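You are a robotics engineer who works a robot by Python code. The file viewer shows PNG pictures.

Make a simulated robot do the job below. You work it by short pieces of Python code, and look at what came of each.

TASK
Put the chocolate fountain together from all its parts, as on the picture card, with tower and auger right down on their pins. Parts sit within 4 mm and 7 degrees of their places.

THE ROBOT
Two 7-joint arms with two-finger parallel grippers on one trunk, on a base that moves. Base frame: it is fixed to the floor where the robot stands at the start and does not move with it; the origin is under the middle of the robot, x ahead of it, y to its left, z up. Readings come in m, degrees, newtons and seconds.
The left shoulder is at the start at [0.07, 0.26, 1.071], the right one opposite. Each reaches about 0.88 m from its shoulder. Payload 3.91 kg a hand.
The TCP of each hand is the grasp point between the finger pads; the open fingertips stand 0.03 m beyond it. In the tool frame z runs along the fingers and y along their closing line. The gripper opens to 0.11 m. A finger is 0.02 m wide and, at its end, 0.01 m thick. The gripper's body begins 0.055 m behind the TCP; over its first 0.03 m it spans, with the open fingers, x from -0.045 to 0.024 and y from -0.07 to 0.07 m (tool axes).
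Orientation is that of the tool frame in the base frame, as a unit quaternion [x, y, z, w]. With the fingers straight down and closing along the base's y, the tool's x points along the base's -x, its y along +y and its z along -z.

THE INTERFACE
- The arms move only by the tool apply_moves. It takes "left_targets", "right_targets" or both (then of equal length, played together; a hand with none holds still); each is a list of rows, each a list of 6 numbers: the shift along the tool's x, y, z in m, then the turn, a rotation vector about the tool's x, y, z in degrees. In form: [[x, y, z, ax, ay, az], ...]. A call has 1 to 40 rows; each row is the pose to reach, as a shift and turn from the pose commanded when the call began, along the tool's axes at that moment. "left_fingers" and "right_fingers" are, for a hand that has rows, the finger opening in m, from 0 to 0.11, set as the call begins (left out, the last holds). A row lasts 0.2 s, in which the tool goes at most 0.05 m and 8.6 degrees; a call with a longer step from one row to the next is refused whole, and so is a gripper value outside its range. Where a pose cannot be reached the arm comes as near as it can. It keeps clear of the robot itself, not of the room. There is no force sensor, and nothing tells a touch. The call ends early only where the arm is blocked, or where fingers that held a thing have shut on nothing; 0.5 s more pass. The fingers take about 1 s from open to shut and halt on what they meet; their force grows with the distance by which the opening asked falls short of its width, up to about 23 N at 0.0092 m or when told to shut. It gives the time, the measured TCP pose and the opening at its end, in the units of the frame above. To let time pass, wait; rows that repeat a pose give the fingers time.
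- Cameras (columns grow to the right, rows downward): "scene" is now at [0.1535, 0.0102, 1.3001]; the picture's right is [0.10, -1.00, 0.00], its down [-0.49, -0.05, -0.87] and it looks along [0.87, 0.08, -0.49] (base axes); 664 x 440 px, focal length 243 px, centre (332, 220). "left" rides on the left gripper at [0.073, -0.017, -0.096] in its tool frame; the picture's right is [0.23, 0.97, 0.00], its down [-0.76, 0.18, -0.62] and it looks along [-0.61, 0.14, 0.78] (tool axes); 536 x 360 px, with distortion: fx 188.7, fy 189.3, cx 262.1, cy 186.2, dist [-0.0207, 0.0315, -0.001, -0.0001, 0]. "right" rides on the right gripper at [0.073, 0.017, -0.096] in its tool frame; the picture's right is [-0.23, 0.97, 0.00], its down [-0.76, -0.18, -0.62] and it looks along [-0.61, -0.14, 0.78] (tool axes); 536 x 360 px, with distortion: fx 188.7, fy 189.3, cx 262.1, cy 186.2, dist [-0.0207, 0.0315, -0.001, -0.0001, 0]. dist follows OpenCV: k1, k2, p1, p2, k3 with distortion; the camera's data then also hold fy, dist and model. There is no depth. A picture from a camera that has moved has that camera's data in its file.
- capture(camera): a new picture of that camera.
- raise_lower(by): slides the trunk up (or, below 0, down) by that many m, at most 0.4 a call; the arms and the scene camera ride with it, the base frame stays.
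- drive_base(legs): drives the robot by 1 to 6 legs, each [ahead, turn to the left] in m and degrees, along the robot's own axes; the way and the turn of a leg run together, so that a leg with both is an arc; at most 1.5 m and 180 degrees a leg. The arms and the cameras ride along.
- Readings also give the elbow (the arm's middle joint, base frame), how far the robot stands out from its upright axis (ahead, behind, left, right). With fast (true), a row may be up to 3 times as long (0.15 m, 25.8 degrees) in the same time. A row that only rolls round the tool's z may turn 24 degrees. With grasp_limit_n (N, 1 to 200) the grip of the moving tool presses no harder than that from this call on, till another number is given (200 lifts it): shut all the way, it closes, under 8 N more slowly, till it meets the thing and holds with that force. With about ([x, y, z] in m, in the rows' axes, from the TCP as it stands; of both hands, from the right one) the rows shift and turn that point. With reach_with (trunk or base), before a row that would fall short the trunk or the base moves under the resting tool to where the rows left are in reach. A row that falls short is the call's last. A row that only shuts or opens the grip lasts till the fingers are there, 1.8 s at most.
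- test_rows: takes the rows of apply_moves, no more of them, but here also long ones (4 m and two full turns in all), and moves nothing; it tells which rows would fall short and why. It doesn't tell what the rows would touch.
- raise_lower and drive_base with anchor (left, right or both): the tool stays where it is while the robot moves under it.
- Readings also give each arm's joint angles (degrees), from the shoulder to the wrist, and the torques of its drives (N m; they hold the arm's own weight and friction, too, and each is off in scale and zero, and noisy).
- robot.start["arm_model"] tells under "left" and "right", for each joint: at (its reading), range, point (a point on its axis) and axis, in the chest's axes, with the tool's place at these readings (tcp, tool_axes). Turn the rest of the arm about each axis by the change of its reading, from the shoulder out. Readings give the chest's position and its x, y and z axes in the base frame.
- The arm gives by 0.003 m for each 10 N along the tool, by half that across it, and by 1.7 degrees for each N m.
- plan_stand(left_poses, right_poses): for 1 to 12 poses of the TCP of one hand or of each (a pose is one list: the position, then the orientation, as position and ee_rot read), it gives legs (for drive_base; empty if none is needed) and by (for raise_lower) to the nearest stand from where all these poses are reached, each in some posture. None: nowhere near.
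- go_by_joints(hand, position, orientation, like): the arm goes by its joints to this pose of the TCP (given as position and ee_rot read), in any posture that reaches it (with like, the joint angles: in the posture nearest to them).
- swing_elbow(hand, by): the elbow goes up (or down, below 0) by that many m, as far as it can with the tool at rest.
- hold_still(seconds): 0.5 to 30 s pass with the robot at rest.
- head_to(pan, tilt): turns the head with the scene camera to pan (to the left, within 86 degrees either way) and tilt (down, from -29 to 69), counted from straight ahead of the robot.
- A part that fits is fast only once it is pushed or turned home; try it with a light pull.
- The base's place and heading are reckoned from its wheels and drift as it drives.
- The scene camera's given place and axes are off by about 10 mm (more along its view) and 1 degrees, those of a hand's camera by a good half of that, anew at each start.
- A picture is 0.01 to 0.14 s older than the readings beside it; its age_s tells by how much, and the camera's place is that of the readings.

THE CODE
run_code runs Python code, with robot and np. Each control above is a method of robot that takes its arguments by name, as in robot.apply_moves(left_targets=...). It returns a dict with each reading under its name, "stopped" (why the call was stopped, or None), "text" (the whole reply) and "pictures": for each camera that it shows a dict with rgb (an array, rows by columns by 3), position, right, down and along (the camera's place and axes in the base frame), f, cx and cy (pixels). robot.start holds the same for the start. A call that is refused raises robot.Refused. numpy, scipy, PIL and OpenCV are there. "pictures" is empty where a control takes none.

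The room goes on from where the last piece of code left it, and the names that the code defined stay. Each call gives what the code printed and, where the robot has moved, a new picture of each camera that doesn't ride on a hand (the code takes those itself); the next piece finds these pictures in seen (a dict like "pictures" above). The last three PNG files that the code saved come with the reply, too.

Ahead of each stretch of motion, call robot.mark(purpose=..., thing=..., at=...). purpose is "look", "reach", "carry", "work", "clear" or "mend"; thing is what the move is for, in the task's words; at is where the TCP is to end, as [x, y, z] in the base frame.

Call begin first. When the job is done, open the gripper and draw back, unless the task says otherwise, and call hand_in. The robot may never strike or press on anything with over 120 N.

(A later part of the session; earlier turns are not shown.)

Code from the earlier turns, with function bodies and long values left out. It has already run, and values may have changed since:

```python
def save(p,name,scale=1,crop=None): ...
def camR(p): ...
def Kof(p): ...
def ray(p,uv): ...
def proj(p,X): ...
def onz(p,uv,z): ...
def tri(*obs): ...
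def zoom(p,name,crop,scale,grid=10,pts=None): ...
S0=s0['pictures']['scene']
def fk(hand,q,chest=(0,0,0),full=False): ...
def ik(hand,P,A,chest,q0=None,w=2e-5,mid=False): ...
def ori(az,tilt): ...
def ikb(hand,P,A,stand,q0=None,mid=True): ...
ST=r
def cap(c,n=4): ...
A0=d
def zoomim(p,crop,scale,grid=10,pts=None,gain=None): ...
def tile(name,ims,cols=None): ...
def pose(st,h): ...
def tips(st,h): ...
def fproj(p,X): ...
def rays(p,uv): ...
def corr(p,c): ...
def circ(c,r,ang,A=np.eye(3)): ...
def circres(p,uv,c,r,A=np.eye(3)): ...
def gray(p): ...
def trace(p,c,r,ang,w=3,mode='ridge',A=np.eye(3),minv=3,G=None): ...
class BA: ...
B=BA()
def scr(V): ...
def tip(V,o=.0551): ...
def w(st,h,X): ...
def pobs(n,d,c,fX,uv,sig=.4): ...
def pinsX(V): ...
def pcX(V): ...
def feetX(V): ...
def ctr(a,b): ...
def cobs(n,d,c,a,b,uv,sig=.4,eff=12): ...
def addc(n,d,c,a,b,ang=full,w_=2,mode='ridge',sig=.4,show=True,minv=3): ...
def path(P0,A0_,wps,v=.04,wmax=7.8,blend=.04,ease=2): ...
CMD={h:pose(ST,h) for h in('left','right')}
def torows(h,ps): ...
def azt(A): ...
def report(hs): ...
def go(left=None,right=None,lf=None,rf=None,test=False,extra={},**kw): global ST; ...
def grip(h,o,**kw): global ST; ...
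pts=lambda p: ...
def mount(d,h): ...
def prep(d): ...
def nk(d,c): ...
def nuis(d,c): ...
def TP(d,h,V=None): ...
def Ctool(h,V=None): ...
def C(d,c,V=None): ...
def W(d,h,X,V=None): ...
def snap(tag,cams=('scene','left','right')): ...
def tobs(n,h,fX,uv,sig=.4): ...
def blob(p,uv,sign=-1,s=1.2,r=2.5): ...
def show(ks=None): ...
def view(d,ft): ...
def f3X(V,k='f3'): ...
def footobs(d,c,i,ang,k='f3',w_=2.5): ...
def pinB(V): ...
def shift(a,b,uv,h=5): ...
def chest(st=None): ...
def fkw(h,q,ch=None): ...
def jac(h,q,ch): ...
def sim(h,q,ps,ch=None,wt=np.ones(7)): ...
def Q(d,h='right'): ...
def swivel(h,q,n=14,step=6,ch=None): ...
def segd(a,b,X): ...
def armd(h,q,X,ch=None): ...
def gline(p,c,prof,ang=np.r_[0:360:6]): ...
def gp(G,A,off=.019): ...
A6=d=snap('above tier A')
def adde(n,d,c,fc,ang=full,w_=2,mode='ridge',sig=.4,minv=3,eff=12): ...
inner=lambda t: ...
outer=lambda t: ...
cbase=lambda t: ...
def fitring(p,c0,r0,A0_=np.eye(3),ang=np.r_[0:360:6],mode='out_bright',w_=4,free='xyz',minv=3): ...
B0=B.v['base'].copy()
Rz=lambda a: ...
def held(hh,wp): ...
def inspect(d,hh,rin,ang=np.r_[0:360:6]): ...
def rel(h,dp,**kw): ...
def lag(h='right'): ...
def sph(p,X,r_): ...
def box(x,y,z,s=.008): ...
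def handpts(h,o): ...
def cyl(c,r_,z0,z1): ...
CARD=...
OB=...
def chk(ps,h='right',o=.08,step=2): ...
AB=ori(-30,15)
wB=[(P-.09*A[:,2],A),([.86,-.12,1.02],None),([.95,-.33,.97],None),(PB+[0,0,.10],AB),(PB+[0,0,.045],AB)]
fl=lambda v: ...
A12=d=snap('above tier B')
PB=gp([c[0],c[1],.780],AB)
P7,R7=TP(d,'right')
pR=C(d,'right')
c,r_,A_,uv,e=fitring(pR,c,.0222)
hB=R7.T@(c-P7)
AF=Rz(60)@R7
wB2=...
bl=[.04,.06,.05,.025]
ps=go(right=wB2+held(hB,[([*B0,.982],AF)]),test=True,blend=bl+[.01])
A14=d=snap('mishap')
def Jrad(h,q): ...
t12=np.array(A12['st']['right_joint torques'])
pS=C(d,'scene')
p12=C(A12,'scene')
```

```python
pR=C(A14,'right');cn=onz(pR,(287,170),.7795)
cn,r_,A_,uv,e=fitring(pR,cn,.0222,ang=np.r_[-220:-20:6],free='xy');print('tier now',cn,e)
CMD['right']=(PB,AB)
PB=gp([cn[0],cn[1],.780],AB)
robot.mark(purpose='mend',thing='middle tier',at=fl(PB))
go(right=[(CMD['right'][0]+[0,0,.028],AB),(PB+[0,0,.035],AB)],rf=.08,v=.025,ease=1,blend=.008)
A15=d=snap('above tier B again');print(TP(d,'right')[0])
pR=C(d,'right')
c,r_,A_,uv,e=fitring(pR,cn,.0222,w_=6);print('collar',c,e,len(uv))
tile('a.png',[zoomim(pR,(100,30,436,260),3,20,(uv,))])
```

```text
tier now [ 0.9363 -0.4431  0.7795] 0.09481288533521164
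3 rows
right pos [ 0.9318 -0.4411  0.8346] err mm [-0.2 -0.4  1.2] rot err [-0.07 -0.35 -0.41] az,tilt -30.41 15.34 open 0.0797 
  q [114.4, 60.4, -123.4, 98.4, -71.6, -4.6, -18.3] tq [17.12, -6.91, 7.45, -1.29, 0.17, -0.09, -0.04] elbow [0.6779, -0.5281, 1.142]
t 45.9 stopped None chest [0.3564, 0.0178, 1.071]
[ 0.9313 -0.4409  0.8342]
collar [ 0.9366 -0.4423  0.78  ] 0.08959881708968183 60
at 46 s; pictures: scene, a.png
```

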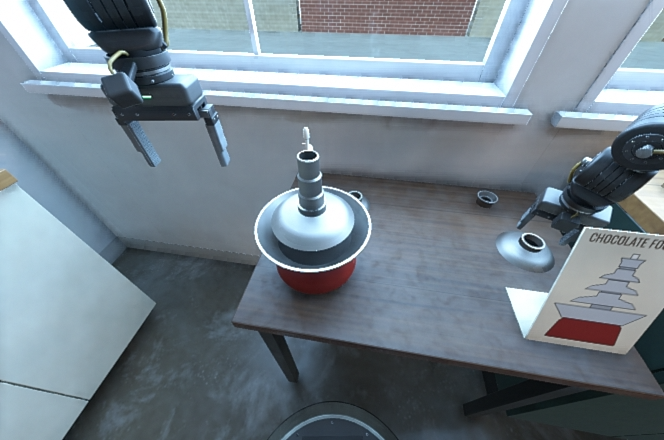

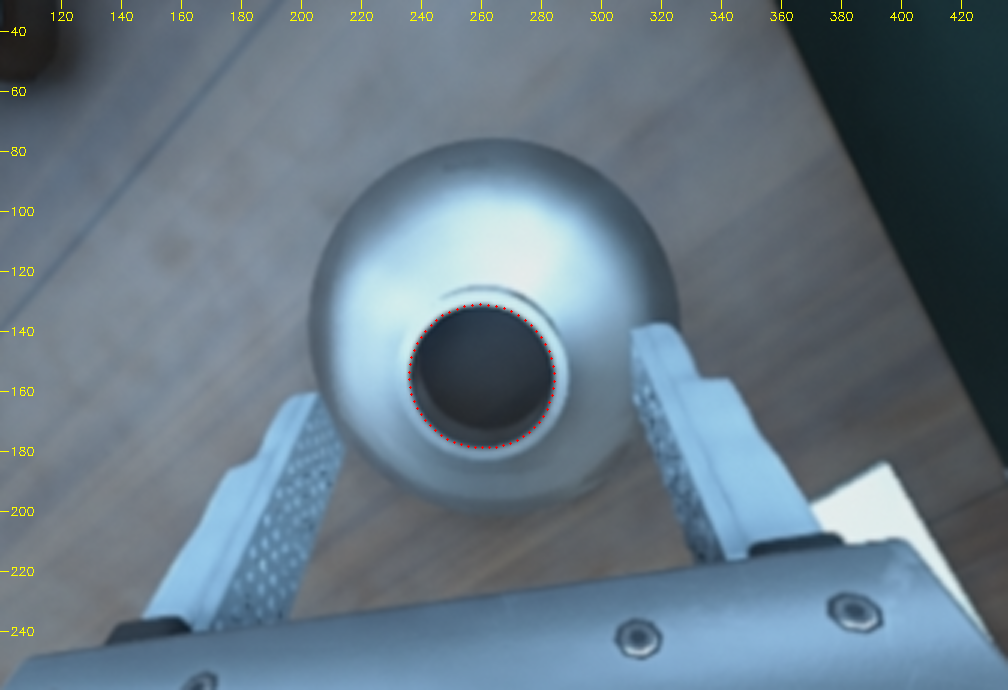

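```python
CMD['right']=TP(A15,'right')
PB=gp([c[0],c[1],.7805],AB)
ps={'right':path(*CMD['right'],[(PB,AB)],v=.02)};chk(ps,step=1)
q=sim('right',ST['right_joint angles'],ps['right'])[-1]
assert armd('right',q,CARD)[:3].min()>.085
go(right=[(PB,AB)],v=.02)
d=snap('at tier B',('right',));pR=C(d,'right')
cc,r_,A_,uv,e=fitring(pR,c,.0222,w_=6);print('collar',cc,e,len(uv))
if lag()<.003 and e<.3 and len(uv)>45 and np.linalg.norm(cc-c)<.004:
    grip('right',0.0)
    A16=d=snap('tier B gripped',('right',));P7,R7=TP(d,'right')
    pR=C(d,'right');c,r_,A_,uv,e=fitring(pR,cc,.0222);hB=R7.T@(c-P7);print('collar',c,e,hB)
tile('a.png',[zoomim(pR,(150,60,380,260),3,20,(uv,))])
```

```text
[ 0.932 -0.441  0.828] [ 114.   60. -124.   98.  -71.   -5.  -18.] card 0.039/0.040 fount 0.330/0.358 counter 0.090/0.146 auger 0.542/0.555
[ 0.932 -0.44   0.817] [ 112.   60. -124.   98.  -69.   -6.  -18.] card 0.039/0.037 fount 0.329/0.355 counter 0.088/0.141 auger 0.542/0.554
[ 0.932 -0.44   0.805] [ 111.   60. -124.   98.  -68.   -6.  -18.] card 0.038/0.035 fount 0.328/0.351 counter 0.087/0.137 auger 0.541/0.553
[ 0.932 -0.44   0.799] [ 110.   60. -124.   97.  -67.   -7.  -19.] card 0.038/0.035 fount 0.327/0.350 counter 0.088/0.135 auger 0.541/0.553
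4 rows
right pos [ 0.9325 -0.4402  0.8003] err mm [ 0.1 -0.3  1.4] rot err [-0.08  0.4   0.3 ] az,tilt -29.7 14.69 open 0.0797 
  q [109.6, 59.8, -123.7, 97.2, -67.7, -6.5, -19.1] tq [18.14, -4.92, 7.3, -0.75, 0.15, -0.22, -0.01] elbow [0.6869, -0.5279, 1.1264]
t 47.2 stopped None chest [0.356, 0.0181, 1.0711]
collar [ 0.9362 -0.4433  0.7805] 0.10012176640851243 60
right pos [ 0.933  -0.4403  0.7999] err mm [ 0.6 -0.4  1. ] rot err [-0.08  0.4   0.3 ] az,tilt -29.7 14.69 open 0.0505 
  q [109.5, 59.8, -123.7, 97.0, -67.7, -6.5, -19.2] tq [17.64, -4.86, 7.34, -0.88, 0.35, -0.23, 0.0] elbow [0.6869, -0.5279, 1.1264]
t 48.4 stopped None chest [0.356, 0.0182, 1.0711]
collar [ 0.9377 -0.443   0.7807] 0.11239983323280321 [ 0.0004 -0.0001  0.02  ]
at 48 s; pictures: scene, a.png
```

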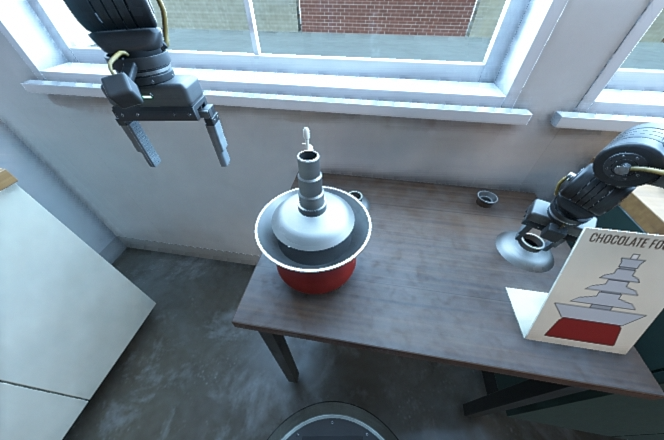

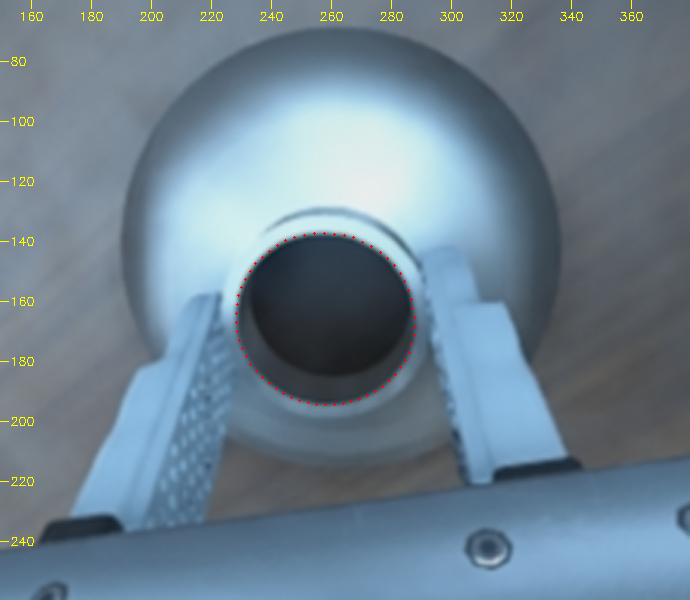

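```python
CMD['right']=(P7,R7);AF=Rz(65)@R7;TX=np.array([.8588,.1057])
wB2=held(hB,[([c[0]+.004,c[1],.83],R7),([.955,-.33,.96],Rz(8)@R7),([.90,-.04,1.11],Rz(46)@R7),([*TX,1.11],AF),([*TX,1.072],AF)])
bl=[.025,.06,.05,.025]
ps=go(right=wB2+held(hB,[([*TX,.982],AF)]),test=True,blend=bl+[.01]);chk(ps,o=.052)
tr=robot.test_rows(right_targets=torows('right',ps['right']));assert 'every row is in reach' in tr['text']
robot.mark(purpose='carry',thing='middle tier',at=fl(ps['right'][-1][0]))
go(right=wB2,blend=bl,v=.038)
A17=d=snap('tier B over tower')
def overview(d,hh,rin,ang=np.r_[0:360:6]):
    pR=C(d,'right');P8,R8=TP(d,'right')
    c,r_,A_,uv,e=fitring(pR,P8+R8@hh,rin);print('collar',c,e,R8.T@(c-P8))
    X=circ([*TX,1.044],.0166,ang);o=pR['position'];ok=np.ones(len(ang),bool)
    for z in(c[2],c[2]-.018): Y=o+(X-o)*((z-o[2])/(X[:,2]-o[2]))[:,None];ok&=np.linalg.norm(Y[:,:2]-c[:2],axis=1)<rin-.0025
    c2,r2,A2_,uv2,e=fitring(pR,[*TX,1.044],.0166,ang=ang[ok],mode='ridge',w_=3,minv=.3,free='xy');print('tower',c2,e,len(uv2),'tower-collar',(c2-c)*1e3)
    tile('a.png',[zoomim(pR,(200,110,320,230),6,20,(uv,uv2),gain=.6)]);return c,c2
c,c2=overview(d,hB,.0222)
```

```text
23 rows: every row is in reach
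[ 0.934 -0.44   0.815] [ 111.   60. -123.   97.  -70.   -5.  -19.] card 0.042/0.041 fount 0.329/0.355 counter 0.088/0.141 auger 0.541/0.553
[ 0.94  -0.417  0.876] [ 118.   57. -121.   98.  -76.   -0.  -18.] card 0.052/0.072 fount 0.315/0.356 counter 0.118/0.189 auger 0.519/0.535
[ 0.945 -0.367  0.934] [ 123.   51. -118.   99.  -81.    5.  -15.] card 0.067/0.116 fount 0.281/0.345 counter 0.182/0.240 auger 0.475/0.501
[ 0.945 -0.311  0.985] [ 128.   44. -117.  100.  -83.   11.  -13.] card 0.086/0.164 fount 0.256/0.339 counter 0.248/0.280 auger 0.429/0.471
[ 0.934 -0.245  1.023] [ 130.   38. -113.  102.  -84.   17.  -13.] card 0.119/0.211 fount 0.224/0.302 counter 0.321/0.306 auger 0.382/0.445
[ 0.921 -0.177  1.058] [ 132.   31. -109.  101.  -83.   22.  -15.] card 0.172/0.237 fount 0.191/0.269 counter 0.396/0.328 auger 0.345/0.425
[ 0.908 -0.11   1.094] [ 135.   23. -105.   97.  -83.   27.  -19.] card 0.234/0.252 fount 0.162/0.249 counter 0.467/0.345 auger 0.309/0.415
[ 0.894 -0.041  1.123] [ 137.   14. -103.   91.  -82.   32.  -25.] card 0.298/0.268 fount 0.103/0.239 counter 0.535/0.362 auger 0.290/0.410
[0.874 0.032 1.129] [ 137.    6. -101.   86.  -80.   34.  -29.] card 0.354/0.278 fount 0.057/0.220 counter 0.599/0.376 auger 0.282/0.399
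[0.855 0.099 1.122] [ 136.   -2. -100.   81.  -77.   35.  -33.] card 0.405/0.286 fount 0.047/0.204 counter 0.656/0.389 auger 0.263/0.388
[0.854 0.103 1.048] [129.  -0. -99.  90. -73.  25. -25.] card 0.379/0.264 fount 0.007/0.131 counter 0.635/0.380 auger 0.241/0.338
[0.854 0.103 1.001] [ 124.   -0. -100.   95.  -70.   19.  -22.] card 0.368/0.249 fount 0.004/0.085 counter 0.625/0.376 auger 0.220/0.312
22 rows
right pos [0.8515 0.102  1.0908] err mm [-2.8 -0.5 -0.4] rot err [-0.19 -0.08 -0.  ] az,tilt 35.28 14.69 open 0.0505 
  q [139.2, -2.0, -108.7, 88.2, -62.6, 36.4, -23.6] tq [18.21, 7.11, 4.95, -4.93, 0.27, -0.25, 0.02] elbow [0.6983, -0.1659, 1.3538]
t 53.2 stopped None chest [0.3558, 0.0186, 1.0711]
collar [0.8566 0.1058 1.0717] 0.22914213817295692 [ 0.0006 -0.      0.0197]
tower [0.8587 0.1052 1.044 ] 0.14432490088707187 35 tower-collar [  2.0922  -0.674  -27.6766]
at 53 s; pictures: scene, a.png
```

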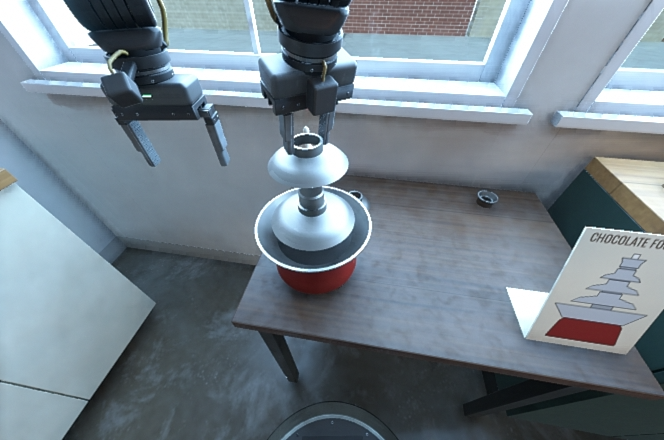

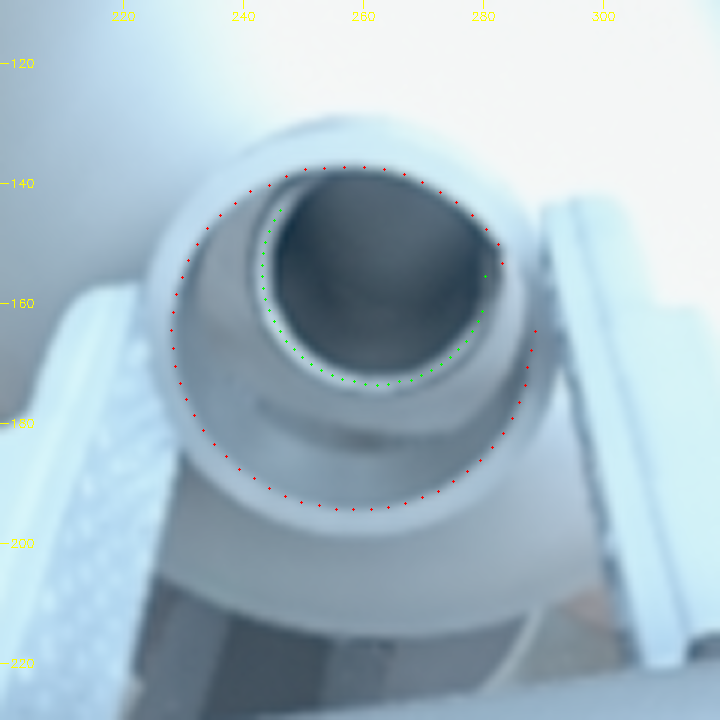

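```python
CMD['right']=TP(A17,'right');P,A=CMD['right'];dx=np.r_[(c2-c)[:2],0]
zz=lambda z:P+dx+[0,0,z-c[2]]
go(right=[(zz(1.06),AF),(zz(1.016),AF)],v=.014,blend=.004)
if lag()<.003:
    go(right=[(zz(.980),AF)],v=.012)
A18=d=snap('tier B down');print(TP(d,'right')[0])
c,c2=inspect(d,hB,.0222)
```

```text
6 rows
right pos [0.8546 0.1025 1.0342] err mm [ 0.5  0.5 -0.7] rot err [ 0.29 -0.05 -0.06] az,tilt 35.22 14.94 open 0.0505 
  q [134.0, -1.2, -109.9, 94.0, -58.8, 28.4, -19.1] tq [19.03, 6.17, 5.11, -5.32, 0.19, -0.36, -0.03] elbow [0.7235, -0.1706, 1.3227]
t 54.8 stopped None chest [0.3555, 0.0185, 1.0714]
5 rows
right pos [0.8544 0.1012 1.0054] err mm [ 0.3 -0.8  6.5] rot err [ 0.67 -0.54  0.09] az,tilt 35.37 15.56 open 0.0503 
  q [130.9, -1.0, -110.3, 96.7, -57.9, 23.5, -17.4] tq [11.65, 2.22, 2.44, -0.3, 0.11, 0.82, 0.09] elbow [0.7386, -0.1705, 1.3099]
t 56.1 stopped None chest [0.354, 0.018, 1.0707]
[0.854  0.102  1.0057]
collar [0.8586 0.1054 0.9866] tower [0.858  0.1052 1.044 ] 0.015837734735567172 0.3020009006896292 tower-collar mm [-0.6 -0.3 57.4]
at 56 s; pictures: scene, a.png
```

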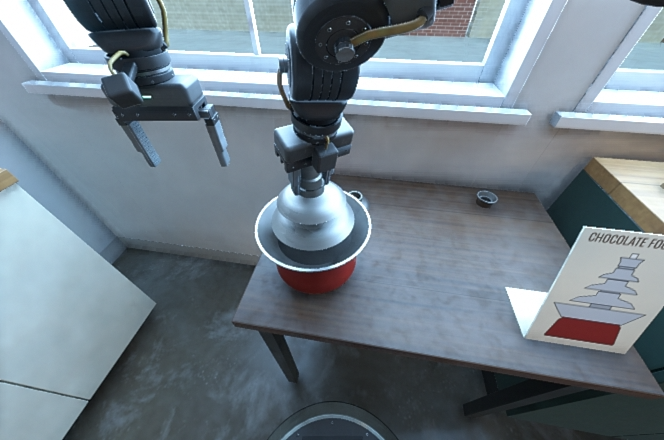

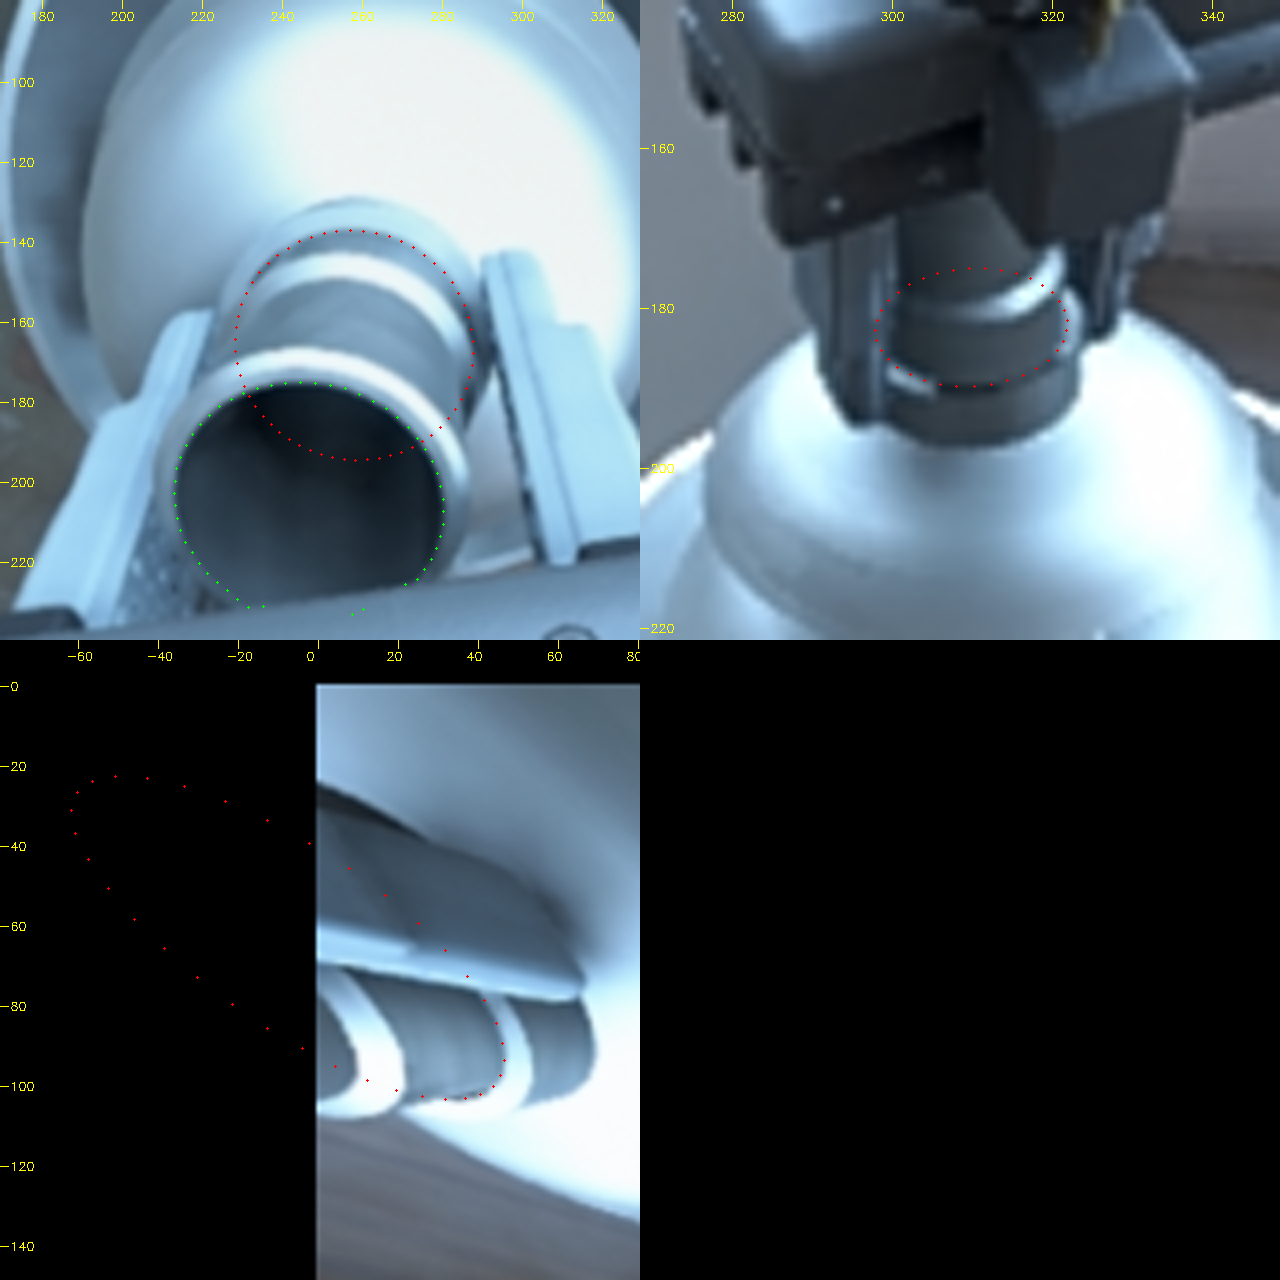

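```python
print('auger top',tri((corr(S0,B.v['scene']),(317.4,170.3)),(C(A0,'scene'),(305.6,127.5))))
o,v=ray(C(A0,'scene'),(308.6,160));o2,v2=ray(C(A6,'right'),(5,140))
t=np.linalg.solve(np.c_[v[:2],-v2[:2]],(o2-o)[:2]);AU=(o+t[0]*v)[:2];print('auger xy',AU,(o2+t[1]*v2)[2])
def zon(p,uv,xy): o,v=ray(p,uv); return (o+v*((xy-o[:2])@v[:2])/(v[:2]@v[:2]))
print('top',zon(C(A0,'scene'),(305.6,127.5),AU),'knob base',zon(C(A0,'scene'),(306.5,138),AU))
OB['auger']=np.r_[cyl(AU,.015,.74,.985),cyl(AU,.04,.74,.78)]
OB['fount']=np.r_[OB['fount'],cyl(B0,.069,.946,.948),cyl(B0,.026,.971,.987)]
AC=ori(40,28);GC=np.array([*B.v['tC'],.777]);PC=gp(GC,AC)
P,A=CMD['right']
wC=[(P+[0,0,.11],A),([.97,.04,1.08],None),(PC+[-.005,-.005,.13],AC),(PC+[0,0,.045],AC)];bl=[.025,.06,.05]
ps=go(right=wC+[(PC,AC)],test=True,blend=bl+[.01]);chk(ps,o=.075,step=1)
```

```text
auger top (array([1.0723, 0.15  , 0.9883]), [array([0.3, 0.1]), array([-0.4, -0.1])])
auger xy [1.0797 0.1493] 0.7510201805183141
top [1.0795 0.1504 0.9845] knob base [1.0795 0.1502 0.9565]
16 rows: every row is in reach
[0.854 0.102 1.015] [ 132.   -1. -110.   95.  -59.   26.  -19.] card 0.370/0.274 fount 0.012/0.098 counter 0.627/0.385 auger 0.183/0.277
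[0.854 0.102 1.046] [ 135.   -1. -110.   92.  -60.   30.  -20.] card 0.378/0.282 fount 0.019/0.129 counter 0.634/0.387 auger 0.186/0.297
[0.854 0.102 1.085] [ 138.   -2. -110.   88.  -62.   36.  -24.] card 0.392/0.292 fount 0.022/0.167 counter 0.646/0.391 auger 0.197/0.325
[0.868 0.095 1.104] [ 140.   -2. -111.   85.  -62.   38.  -28.] card 0.394/0.294 fount 0.029/0.186 counter 0.645/0.392 auger 0.197/0.334
[0.901 0.077 1.097] [ 138.    0. -114.   83.  -60.   37.  -32.] card 0.381/0.287 fount 0.022/0.179 counter 0.625/0.387 auger 0.177/0.315
[0.934 0.06  1.088] [ 136.    2. -117.   81.  -58.   35.  -36.] card 0.370/0.279 fount 0.028/0.174 counter 0.604/0.382 auger 0.159/0.297
[0.963 0.045 1.072] [ 133.    4. -119.   79.  -56.   33.  -39.] card 0.362/0.269 fount 0.054/0.167 counter 0.583/0.377 auger 0.138/0.277
[0.988 0.033 1.048] [ 130.    6. -121.   78.  -53.   29.  -42.] card 0.355/0.256 fount 0.061/0.156 counter 0.564/0.371 auger 0.115/0.253
[1.009 0.025 1.017] [ 126.    7. -122.   78.  -50.   25.  -44.] card 0.346/0.240 fount 0.068/0.142 counter 0.547/0.366 auger 0.097/0.227
[1.029 0.018 0.984] [ 122.    8. -124.   77.  -47.   22.  -46.] card 0.340/0.223 fount 0.075/0.133 counter 0.529/0.360 auger 0.087/0.203
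[1.048 0.01  0.952] [ 119.    9. -125.   76.  -43.   19.  -48.] card 0.338/0.204 fount 0.058/0.132 counter 0.512/0.355 auger 0.082/0.183
[1.062 0.006 0.918] [ 115.   10. -127.   74.  -40.   16.  -50.] card 0.340/0.185 fount 0.057/0.133 counter 0.500/0.351 auger 0.080/0.167
[1.069 0.006 0.88 ] [ 111.    9. -128.   73.  -38.   13.  -51.] card 0.342/0.167 fount 0.032/0.115 counter 0.496/0.348 auger 0.078/0.150
[1.071 0.008 0.841] [ 107.    8. -129.   71.  -36.   11.  -52.] card 0.343/0.151 fount 0.019/0.093 counter 0.497/0.346 auger 0.063/0.139
[1.071 0.008 0.809] [ 103.    8. -129.   70.  -34.    9.  -53.] card 0.341/0.137 fount 0.017/0.069 counter 0.497/0.344 auger 0.050/0.138
[1.071 0.008 0.794] [ 102.    8. -130.   69.  -33.    8.  -53.] card 0.340/0.130 fount 0.021/0.058 counter 0.497/0.343 auger 0.050/0.138
at 56 s; pictures: scene
```

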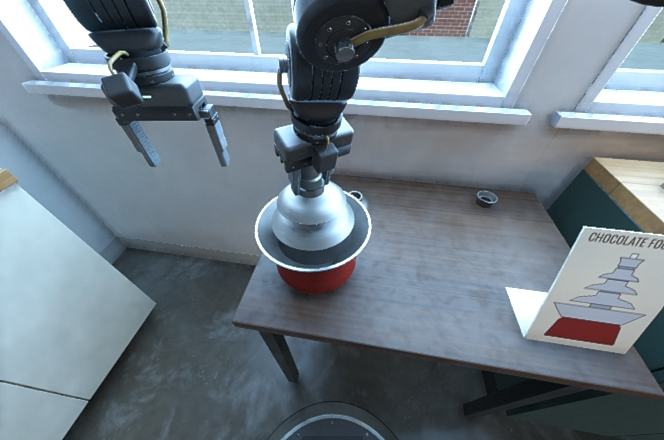

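```python
for az,tl in((40,16),(55,20),(20,16)):
    AC=ori(az,tl);PC=gp(GC,AC)
    wC=[(P+[0,0,.115],A),([.97,.035,1.095],None),(PC+[0,-.005,.15],AC),(PC+[0,0,.045],AC)]
    ps=go(right=wC+[(PC,AC)],test=True,blend=bl+[.01]);chk(ps,o=.075,step=2)
```

```text
17 rows: every row is in reach
[0.854 0.102 1.014] [ 132.   -1. -110.   95.  -59.   26.  -19.] card 0.370/0.274 fount 0.012/0.098 counter 0.627/0.385 auger 0.183/0.277
[0.854 0.102 1.082] [ 138.   -2. -110.   89.  -62.   35.  -23.] card 0.391/0.291 fount 0.021/0.165 counter 0.645/0.391 auger 0.197/0.324
[0.892 0.08  1.108] [ 139.   -1. -114.   81.  -62.   41.  -33.] card 0.388/0.293 fount 0.032/0.190 counter 0.633/0.391 auger 0.187/0.325
[0.955 0.045 1.091] [ 135.   -0. -122.   73.  -59.   42.  -43.] card 0.371/0.281 fount 0.050/0.187 counter 0.594/0.385 auger 0.155/0.291
[1.005 0.025 1.045] [ 129.    0. -127.   67.  -55.   41.  -49.] card 0.363/0.261 fount 0.077/0.168 counter 0.560/0.380 auger 0.109/0.242
[1.047 0.013 0.984] [ 121.   -1. -132.   60.  -51.   39.  -53.] card 0.364/0.234 fount 0.080/0.152 counter 0.532/0.374 auger 0.084/0.188
[1.073 0.007 0.916] [ 113.   -1. -134.   55.  -46.   36.  -55.] card 0.366/0.207 fount 0.063/0.130 counter 0.515/0.369 auger 0.079/0.142
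[1.074 0.011 0.841] [ 106.   -1. -135.   55.  -43.   30.  -55.] card 0.364/0.179 fount 0.024/0.105 counter 0.511/0.363 auger 0.062/0.108
[1.074 0.011 0.795] [ 101.   -2. -136.   53.  -41.   27.  -55.] card 0.362/0.164 fount 0.021/0.073 counter 0.511/0.360 auger 0.051/0.103
17 rows: every row is in reach
[0.854 0.102 1.014] [ 132.   -1. -110.   95.  -59.   26.  -19.] card 0.370/0.274 fount 0.012/0.098 counter 0.627/0.385 auger 0.183/0.277
[0.854 0.102 1.083] [ 138.   -2. -110.   88.  -62.   35.  -23.] card 0.391/0.291 fount 0.021/0.165 counter 0.645/0.391 auger 0.197/0.324
[0.892 0.08  1.108] [ 139.   -0. -114.   82.  -61.   40.  -34.] card 0.388/0.292 fount 0.032/0.190 counter 0.632/0.389 auger 0.185/0.325
[0.955 0.045 1.091] [ 135.    2. -121.   75.  -57.   41.  -47.] card 0.373/0.278 fount 0.048/0.188 counter 0.592/0.382 auger 0.155/0.292
[1.005 0.025 1.045] [ 129.    3. -126.   70.  -51.   39.  -55.] card 0.369/0.255 fount 0.083/0.172 counter 0.558/0.374 auger 0.114/0.246
[1.048 0.012 0.983] [ 121.    3. -131.   64.  -45.   38.  -63.] card 0.369/0.226 fount 0.078/0.163 counter 0.529/0.367 auger 0.094/0.197
[1.073 0.006 0.916] [ 113.    3. -133.   59.  -40.   36.  -68.] card 0.367/0.194 fount 0.060/0.149 counter 0.508/0.361 auger 0.090/0.157
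[1.074 0.009 0.841] [ 106.    3. -134.   58.  -37.   30.  -68.] card 0.366/0.165 fount 0.037/0.115 counter 0.504/0.355 auger 0.071/0.127
[1.074 0.009 0.795] [ 101.    2. -135.   57.  -34.   27.  -68.] card 0.364/0.148 fount 0.037/0.082 counter 0.505/0.352 auger 0.062/0.123
17 rows: every row is in reach
[0.854 0.102 1.014] [ 132.   -1. -110.   95.  -59.   26.  -19.] card 0.370/0.274 fount 0.012/0.098 counter 0.627/0.385 auger 0.183/0.277
[0.854 0.102 1.082] [ 138.   -2. -110.   89.  -62.   35.  -23.] card 0.391/0.291 fount 0.021/0.165 counter 0.645/0.391 auger 0.196/0.323
[0.892 0.08  1.108] [ 139.   -2. -114.   81.  -63.   40.  -30.] card 0.387/0.293 fount 0.032/0.190 counter 0.633/0.391 auger 0.189/0.325
[0.955 0.045 1.091] [ 135.   -1. -122.   73.  -62.   41.  -36.] card 0.368/0.282 fount 0.054/0.184 counter 0.595/0.387 auger 0.151/0.290
[1.004 0.026 1.045] [ 129.   -1. -126.   67.  -59.   38.  -38.] card 0.355/0.263 fount 0.070/0.162 counter 0.563/0.382 auger 0.098/0.240
[1.047 0.014 0.984] [ 121.   -2. -130.   60.  -56.   35.  -38.] card 0.352/0.238 fount 0.084/0.140 counter 0.538/0.377 auger 0.073/0.182
[1.072 0.009 0.916] [ 113.   -3. -133.   55.  -53.   32.  -38.] card 0.351/0.213 fount 0.073/0.113 counter 0.524/0.372 auger 0.061/0.131
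[1.073 0.012 0.841] [ 106.   -4. -133.   54.  -49.   25.  -37.] card 0.349/0.187 fount 0.018/0.085 counter 0.522/0.366 auger 0.055/0.095
[1.073 0.012 0.795] [ 101.   -4. -134.   53.  -47.   23.  -36.] card 0.347/0.173 fount 0.009/0.061 counter 0.522/0.363 auger 0.042/0.090
at 56 s; pictures: scene
```

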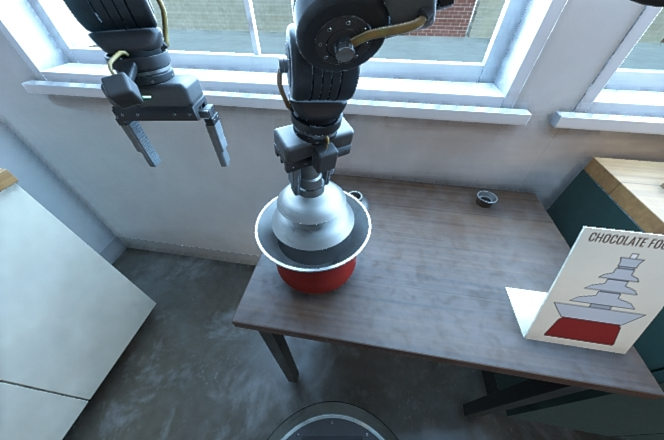

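```python
AC=ori(57,20);GC=np.array([*B.v['tC'],.7765]);PC=gp(GC,AC)
wC=[(P+[0,0,.115],A),([.97,.035,1.095],None),(PC+[0,-.005,.15],AC),(PC+[0,0,.04],AC)]
robot.mark(purpose='clear',thing='middle tier',at=fl(wC[0][0]))
ST=robot.apply_moves(right_targets=torows('right',[(P+[0,0,.0065],A),(P+[0,0,.007],A)]),right_fingers=.075);CMD['right']=(P+[0,0,.007],A);report(['right'])
assert ST['right_opening']>.065
robot.mark(purpose='reach',thing='small tier',at=fl(PC))
go(right=wC,blend=bl)
A19=d=snap('above tier C');print(TP(d,'right')[0])
pR=C(d,'right')
c,r_,A_,uv,e=fitring(pR,[*B.v['tC'],.7755],.019);print('collar',c,e,len(uv))
tile('a.png',[zoomim(pR,(0,0,536,280),2.6,20,(uv,))])
```

```text
right pos [0.8557 0.1019 1.0055] err mm [ 1.6 -0.1 -0.4] rot err [ 0.18 -0.08 -0.07] az,tilt 35.21 14.9 open 0.0755 
  q [131.1, -1.3, -110.4, 96.3, -58.2, 24.4, -17.7] tq [19.82, 5.79, 5.82, -4.56, 0.1, -0.12, 0.01] elbow [0.7332, -0.1697, 1.311]
t 57.0 stopped None chest [0.3558, 0.0183, 1.0711]
16 rows
right pos [1.0762 0.0076 0.8332] err mm [ 1.6 -1.  -1.2] rot err [ 0.29 -0.31  0.17] az,tilt 57.17 20.41 open 0.0755 
  q [103.7, 4.0, -128.7, 56.8, -41.3, 28.1, -74.6] tq [27.97, 1.48, 5.09, -3.55, 0.7, -0.1, 0.03] elbow [0.8199, -0.1987, 1.1431]
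t 60.8 stopped None chest [0.3556, 0.0182, 1.0711]
[1.0761 0.0087 0.8335]
collar [1.0786 0.0147 0.776 ] 0.06827175561254598 60
at 61 s; pictures: scene, a.png
```

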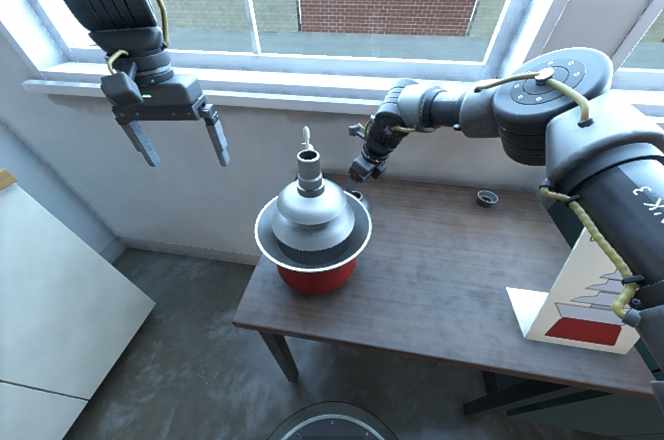

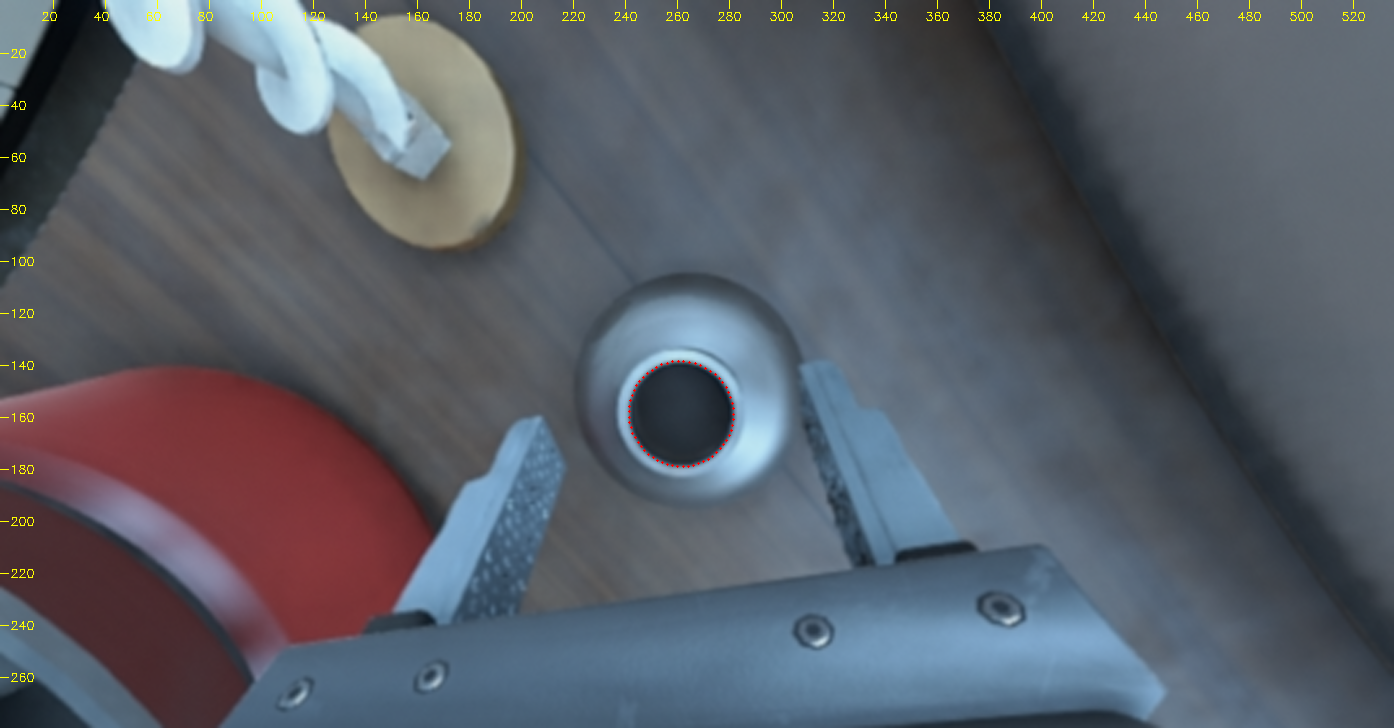

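```python
CMD['right']=TP(A19,'right')
PC=gp([c[0],c[1],.7765],AC)
go(right=[(PC,AC)],v=.02)
A20=d=snap('at tier C',('right',));pR=C(d,'right')
cc,r_,A_,uv,e=fitring(pR,c,.019,w_=6);print('collar',cc,e,len(uv))
if lag()<.003 and e<.3 and len(uv)>45 and np.linalg.norm(cc-c)<.004:
    grip('right',0.0)
    A21=d=snap('tier C gripped',('right',));P7,R7=TP(d,'right')
    pR=C(d,'right');c,r_,A_,uv,e=fitring(pR,cc,.019);hC=R7.T@(c-P7);print('collar',c,e,hC)
tile('a.png',[zoomim(pR,(0,0,380,260),3,20,(uv,))])
```

```text
4 rows
right pos [1.0757 0.0094 0.7955] err mm [0.7 0.2 1.1] rot err [ 0.28 -0.12 -0.37] az,tilt 56.63 20.3 open 0.0755 
  q [98.5, 4.1, -125.6, 54.8, -42.7, 23.9, -77.7] tq [27.37, 1.24, 5.51, -3.01, 0.78, -0.08, 0.04] elbow [0.8256, -0.1985, 1.112]
t 62.0 stopped None chest [0.355, 0.0189, 1.0724]
collar [1.0792 0.0145 0.7765] 0.08157649211921508 60
right pos [1.0755 0.0087 0.7951] err mm [ 0.5 -0.5  0.7] rot err [-0.34  0.08 -0.46] az,tilt 56.54 19.67 open 0.0453 
  q [98.6, 3.6, -126.0, 54.0, -43.3, 24.5, -77.7] tq [27.23, 0.89, 5.04, -3.11, 0.75, 0.03, 0.01] elbow [0.8265, -0.1986, 1.1133]
t 63.1 stopped None chest [0.355, 0.0187, 1.0724]
collar [1.079  0.0142 0.7769] 0.0961968558487852 [-0.0002  0.0002  0.0197]
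at 63 s; pictures: scene, a.png
```

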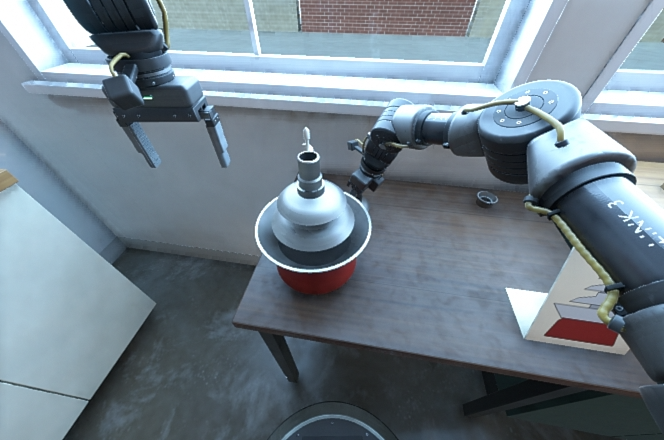

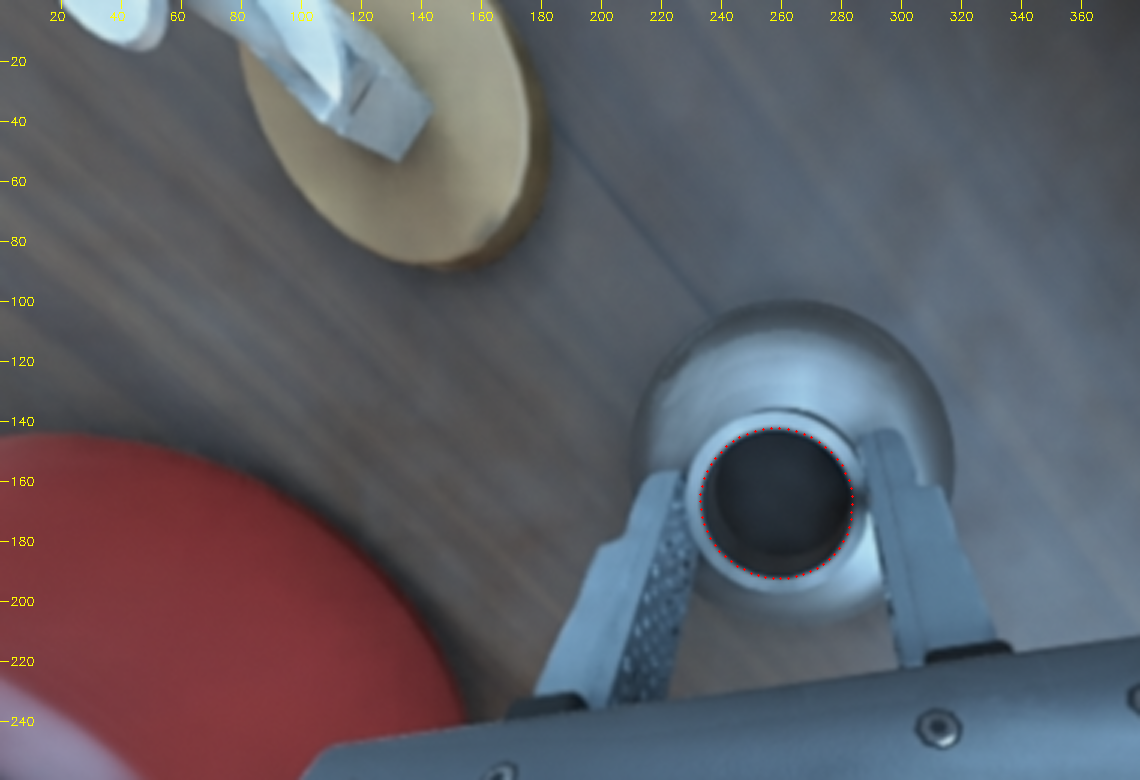

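```python
CMD['right']=(P7,R7);AF=Rz(-7)@R7
wC2=held(hC,[([c[0],c[1]-.003,.93],R7),([.99,.05,1.105],Rz(-4)@R7),([*TX,1.105],AF),([*TX,1.07],AF)])
bl=[.06,.06,.025]
ps=go(right=wC2+held(hC,[([*TX,1.026],AF)]),test=True,blend=bl+[.01]);chk(ps,o=.046)
tr=robot.test_rows(right_targets=torows('right',ps['right']));assert 'every row is in reach' in tr['text']
robot.mark(purpose='carry',thing='small tier',at=fl(ps['right'][-1][0]))
go(right=wC2,blend=bl,v=.038)
A22=d=snap('tier C over tower')
c,c2=overview(d,hC,.019)
```

```text
16 rows: every row is in reach
[1.075 0.008 0.843] [ 103.    4. -125.   55.  -46.   28.  -77.] card 0.366/0.154 fount 0.040/0.119 counter 0.505/0.352 auger 0.073/0.127
[1.073 0.007 0.923] [ 111.    4. -125.   55.  -51.   34.  -77.] card 0.369/0.187 fount 0.074/0.154 counter 0.512/0.359 auger 0.093/0.158
[1.051 0.017 0.996] [ 119.    4. -122.   58.  -56.   37.  -75.] card 0.378/0.218 fount 0.097/0.172 counter 0.537/0.366 auger 0.092/0.203
[1.015 0.032 1.066] [ 126.    3. -119.   62.  -61.   40.  -70.] card 0.393/0.248 fount 0.103/0.193 counter 0.572/0.374 auger 0.113/0.258
[0.969 0.052 1.116] [ 132.    3. -114.   67.  -65.   41.  -64.] card 0.401/0.269 fount 0.078/0.213 counter 0.608/0.380 auger 0.153/0.306
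[0.899 0.082 1.124] [ 135.    4. -104.   80.  -68.   35.  -50.] card 0.401/0.276 fount 0.048/0.204 counter 0.637/0.379 auger 0.183/0.335
[0.854 0.101 1.093] [132.   4. -99.  91. -67.  28. -38.] card 0.393/0.270 fount 0.018/0.173 counter 0.644/0.377 auger 0.196/0.333
[0.854 0.101 1.045] [ 128.    5. -100.   97.  -65.   21.  -35.] card 0.377/0.255 fount 0.004/0.127 counter 0.630/0.372 auger 0.181/0.300
16 rows
right pos [0.8543 0.098  1.0896] err mm [-0.2 -2.9  0.9] rot err [ 0.29 -0.08  0.06] az,tilt 49.7 19.93 open 0.0453 
  q [132.7, 4.6, -99.1, 92.6, -66.4, 27.5, -37.4] tq [19.13, 4.41, 5.9, -4.67, 0.48, -0.16, -0.01] elbow [0.7318, -0.2068, 1.3238]
t 67.0 stopped None chest [0.3558, 0.0189, 1.0698]
collar [0.8592 0.1033 1.0711] 0.2096040312781414 [0.     0.0002 0.0193]
tower [0.8602 0.1051 1.044 ] 0.15358930457870731 26 tower-collar [  0.9972   1.7618 -27.1098]
at 67 s; pictures: scene, a.png
```

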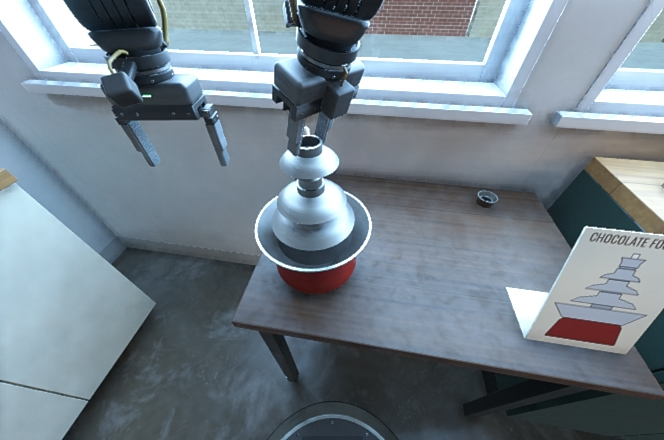

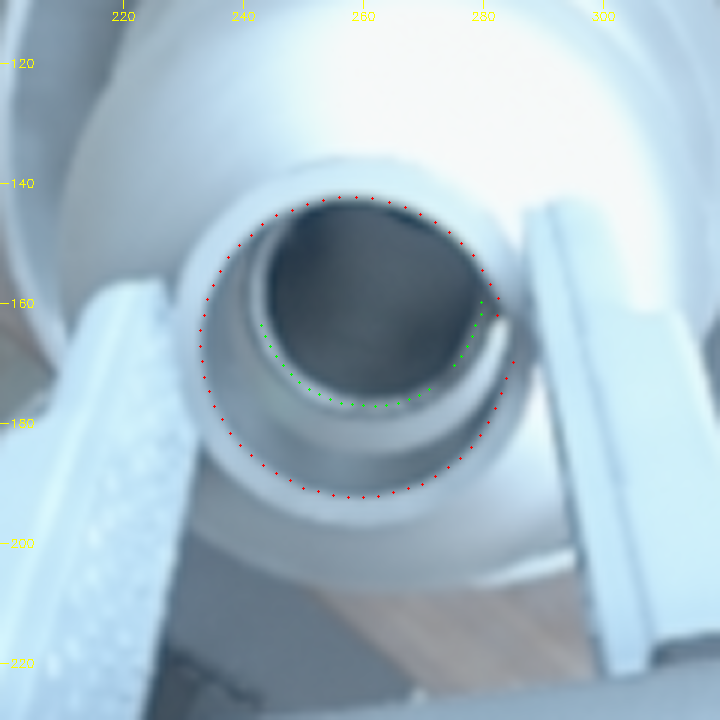

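```python
CMD['right']=TP(A22,'right');P,A=CMD['right'];dx=np.array([.0005,.0019,0])
go(right=[(zz(1.066),A),(zz(1.052),A)],v=.008,blend=.002)
if lag()<.003:
    go(right=[(zz(1.0235),A)],v=.011)
A23=d=snap('tier C down');print(TP(d,'right')[0])
c,c2=inspect(d,hC,.019)
```

```text
5 rows
right pos [0.8553 0.1015 1.0701] err mm [ 0.   1.2 -0.1] rot err [ 0.02 -0.07 -0.01] az,tilt 49.7 19.93 open 0.0453 
  q [130.7, 4.4, -99.3, 94.2, -65.6, 24.9, -36.2] tq [19.34, 4.18, 6.28, -4.66, 0.49, -0.19, -0.05] elbow [0.744, -0.207, 1.3133]
t 68.4 stopped None chest [0.356, 0.0189, 1.0698]
5 rows
right pos [0.8543 0.1017 1.0448] err mm [-1.   1.4  3.1] rot err [ 0.02 -0.34  0.  ] az,tilt 49.71 20.11 open 0.0453 
  q [128.2, 4.8, -99.8, 97.2, -64.6, 20.9, -34.5] tq [16.87, 3.18, 5.9, -2.42, 0.51, 0.28, 0.09] elbow [0.7506, -0.2068, 1.302]
t 69.6 stopped None chest [0.356, 0.0187, 1.0699]
[0.8552 0.1013 1.0445]
collar [0.8596 0.1062 1.0259] tower [0.859  0.1059 1.044 ] 0.015795708336464088 0.08771372977129821 tower-collar mm [-0.6 -0.3 18.1]
at 70 s; pictures: scene, a.png
```

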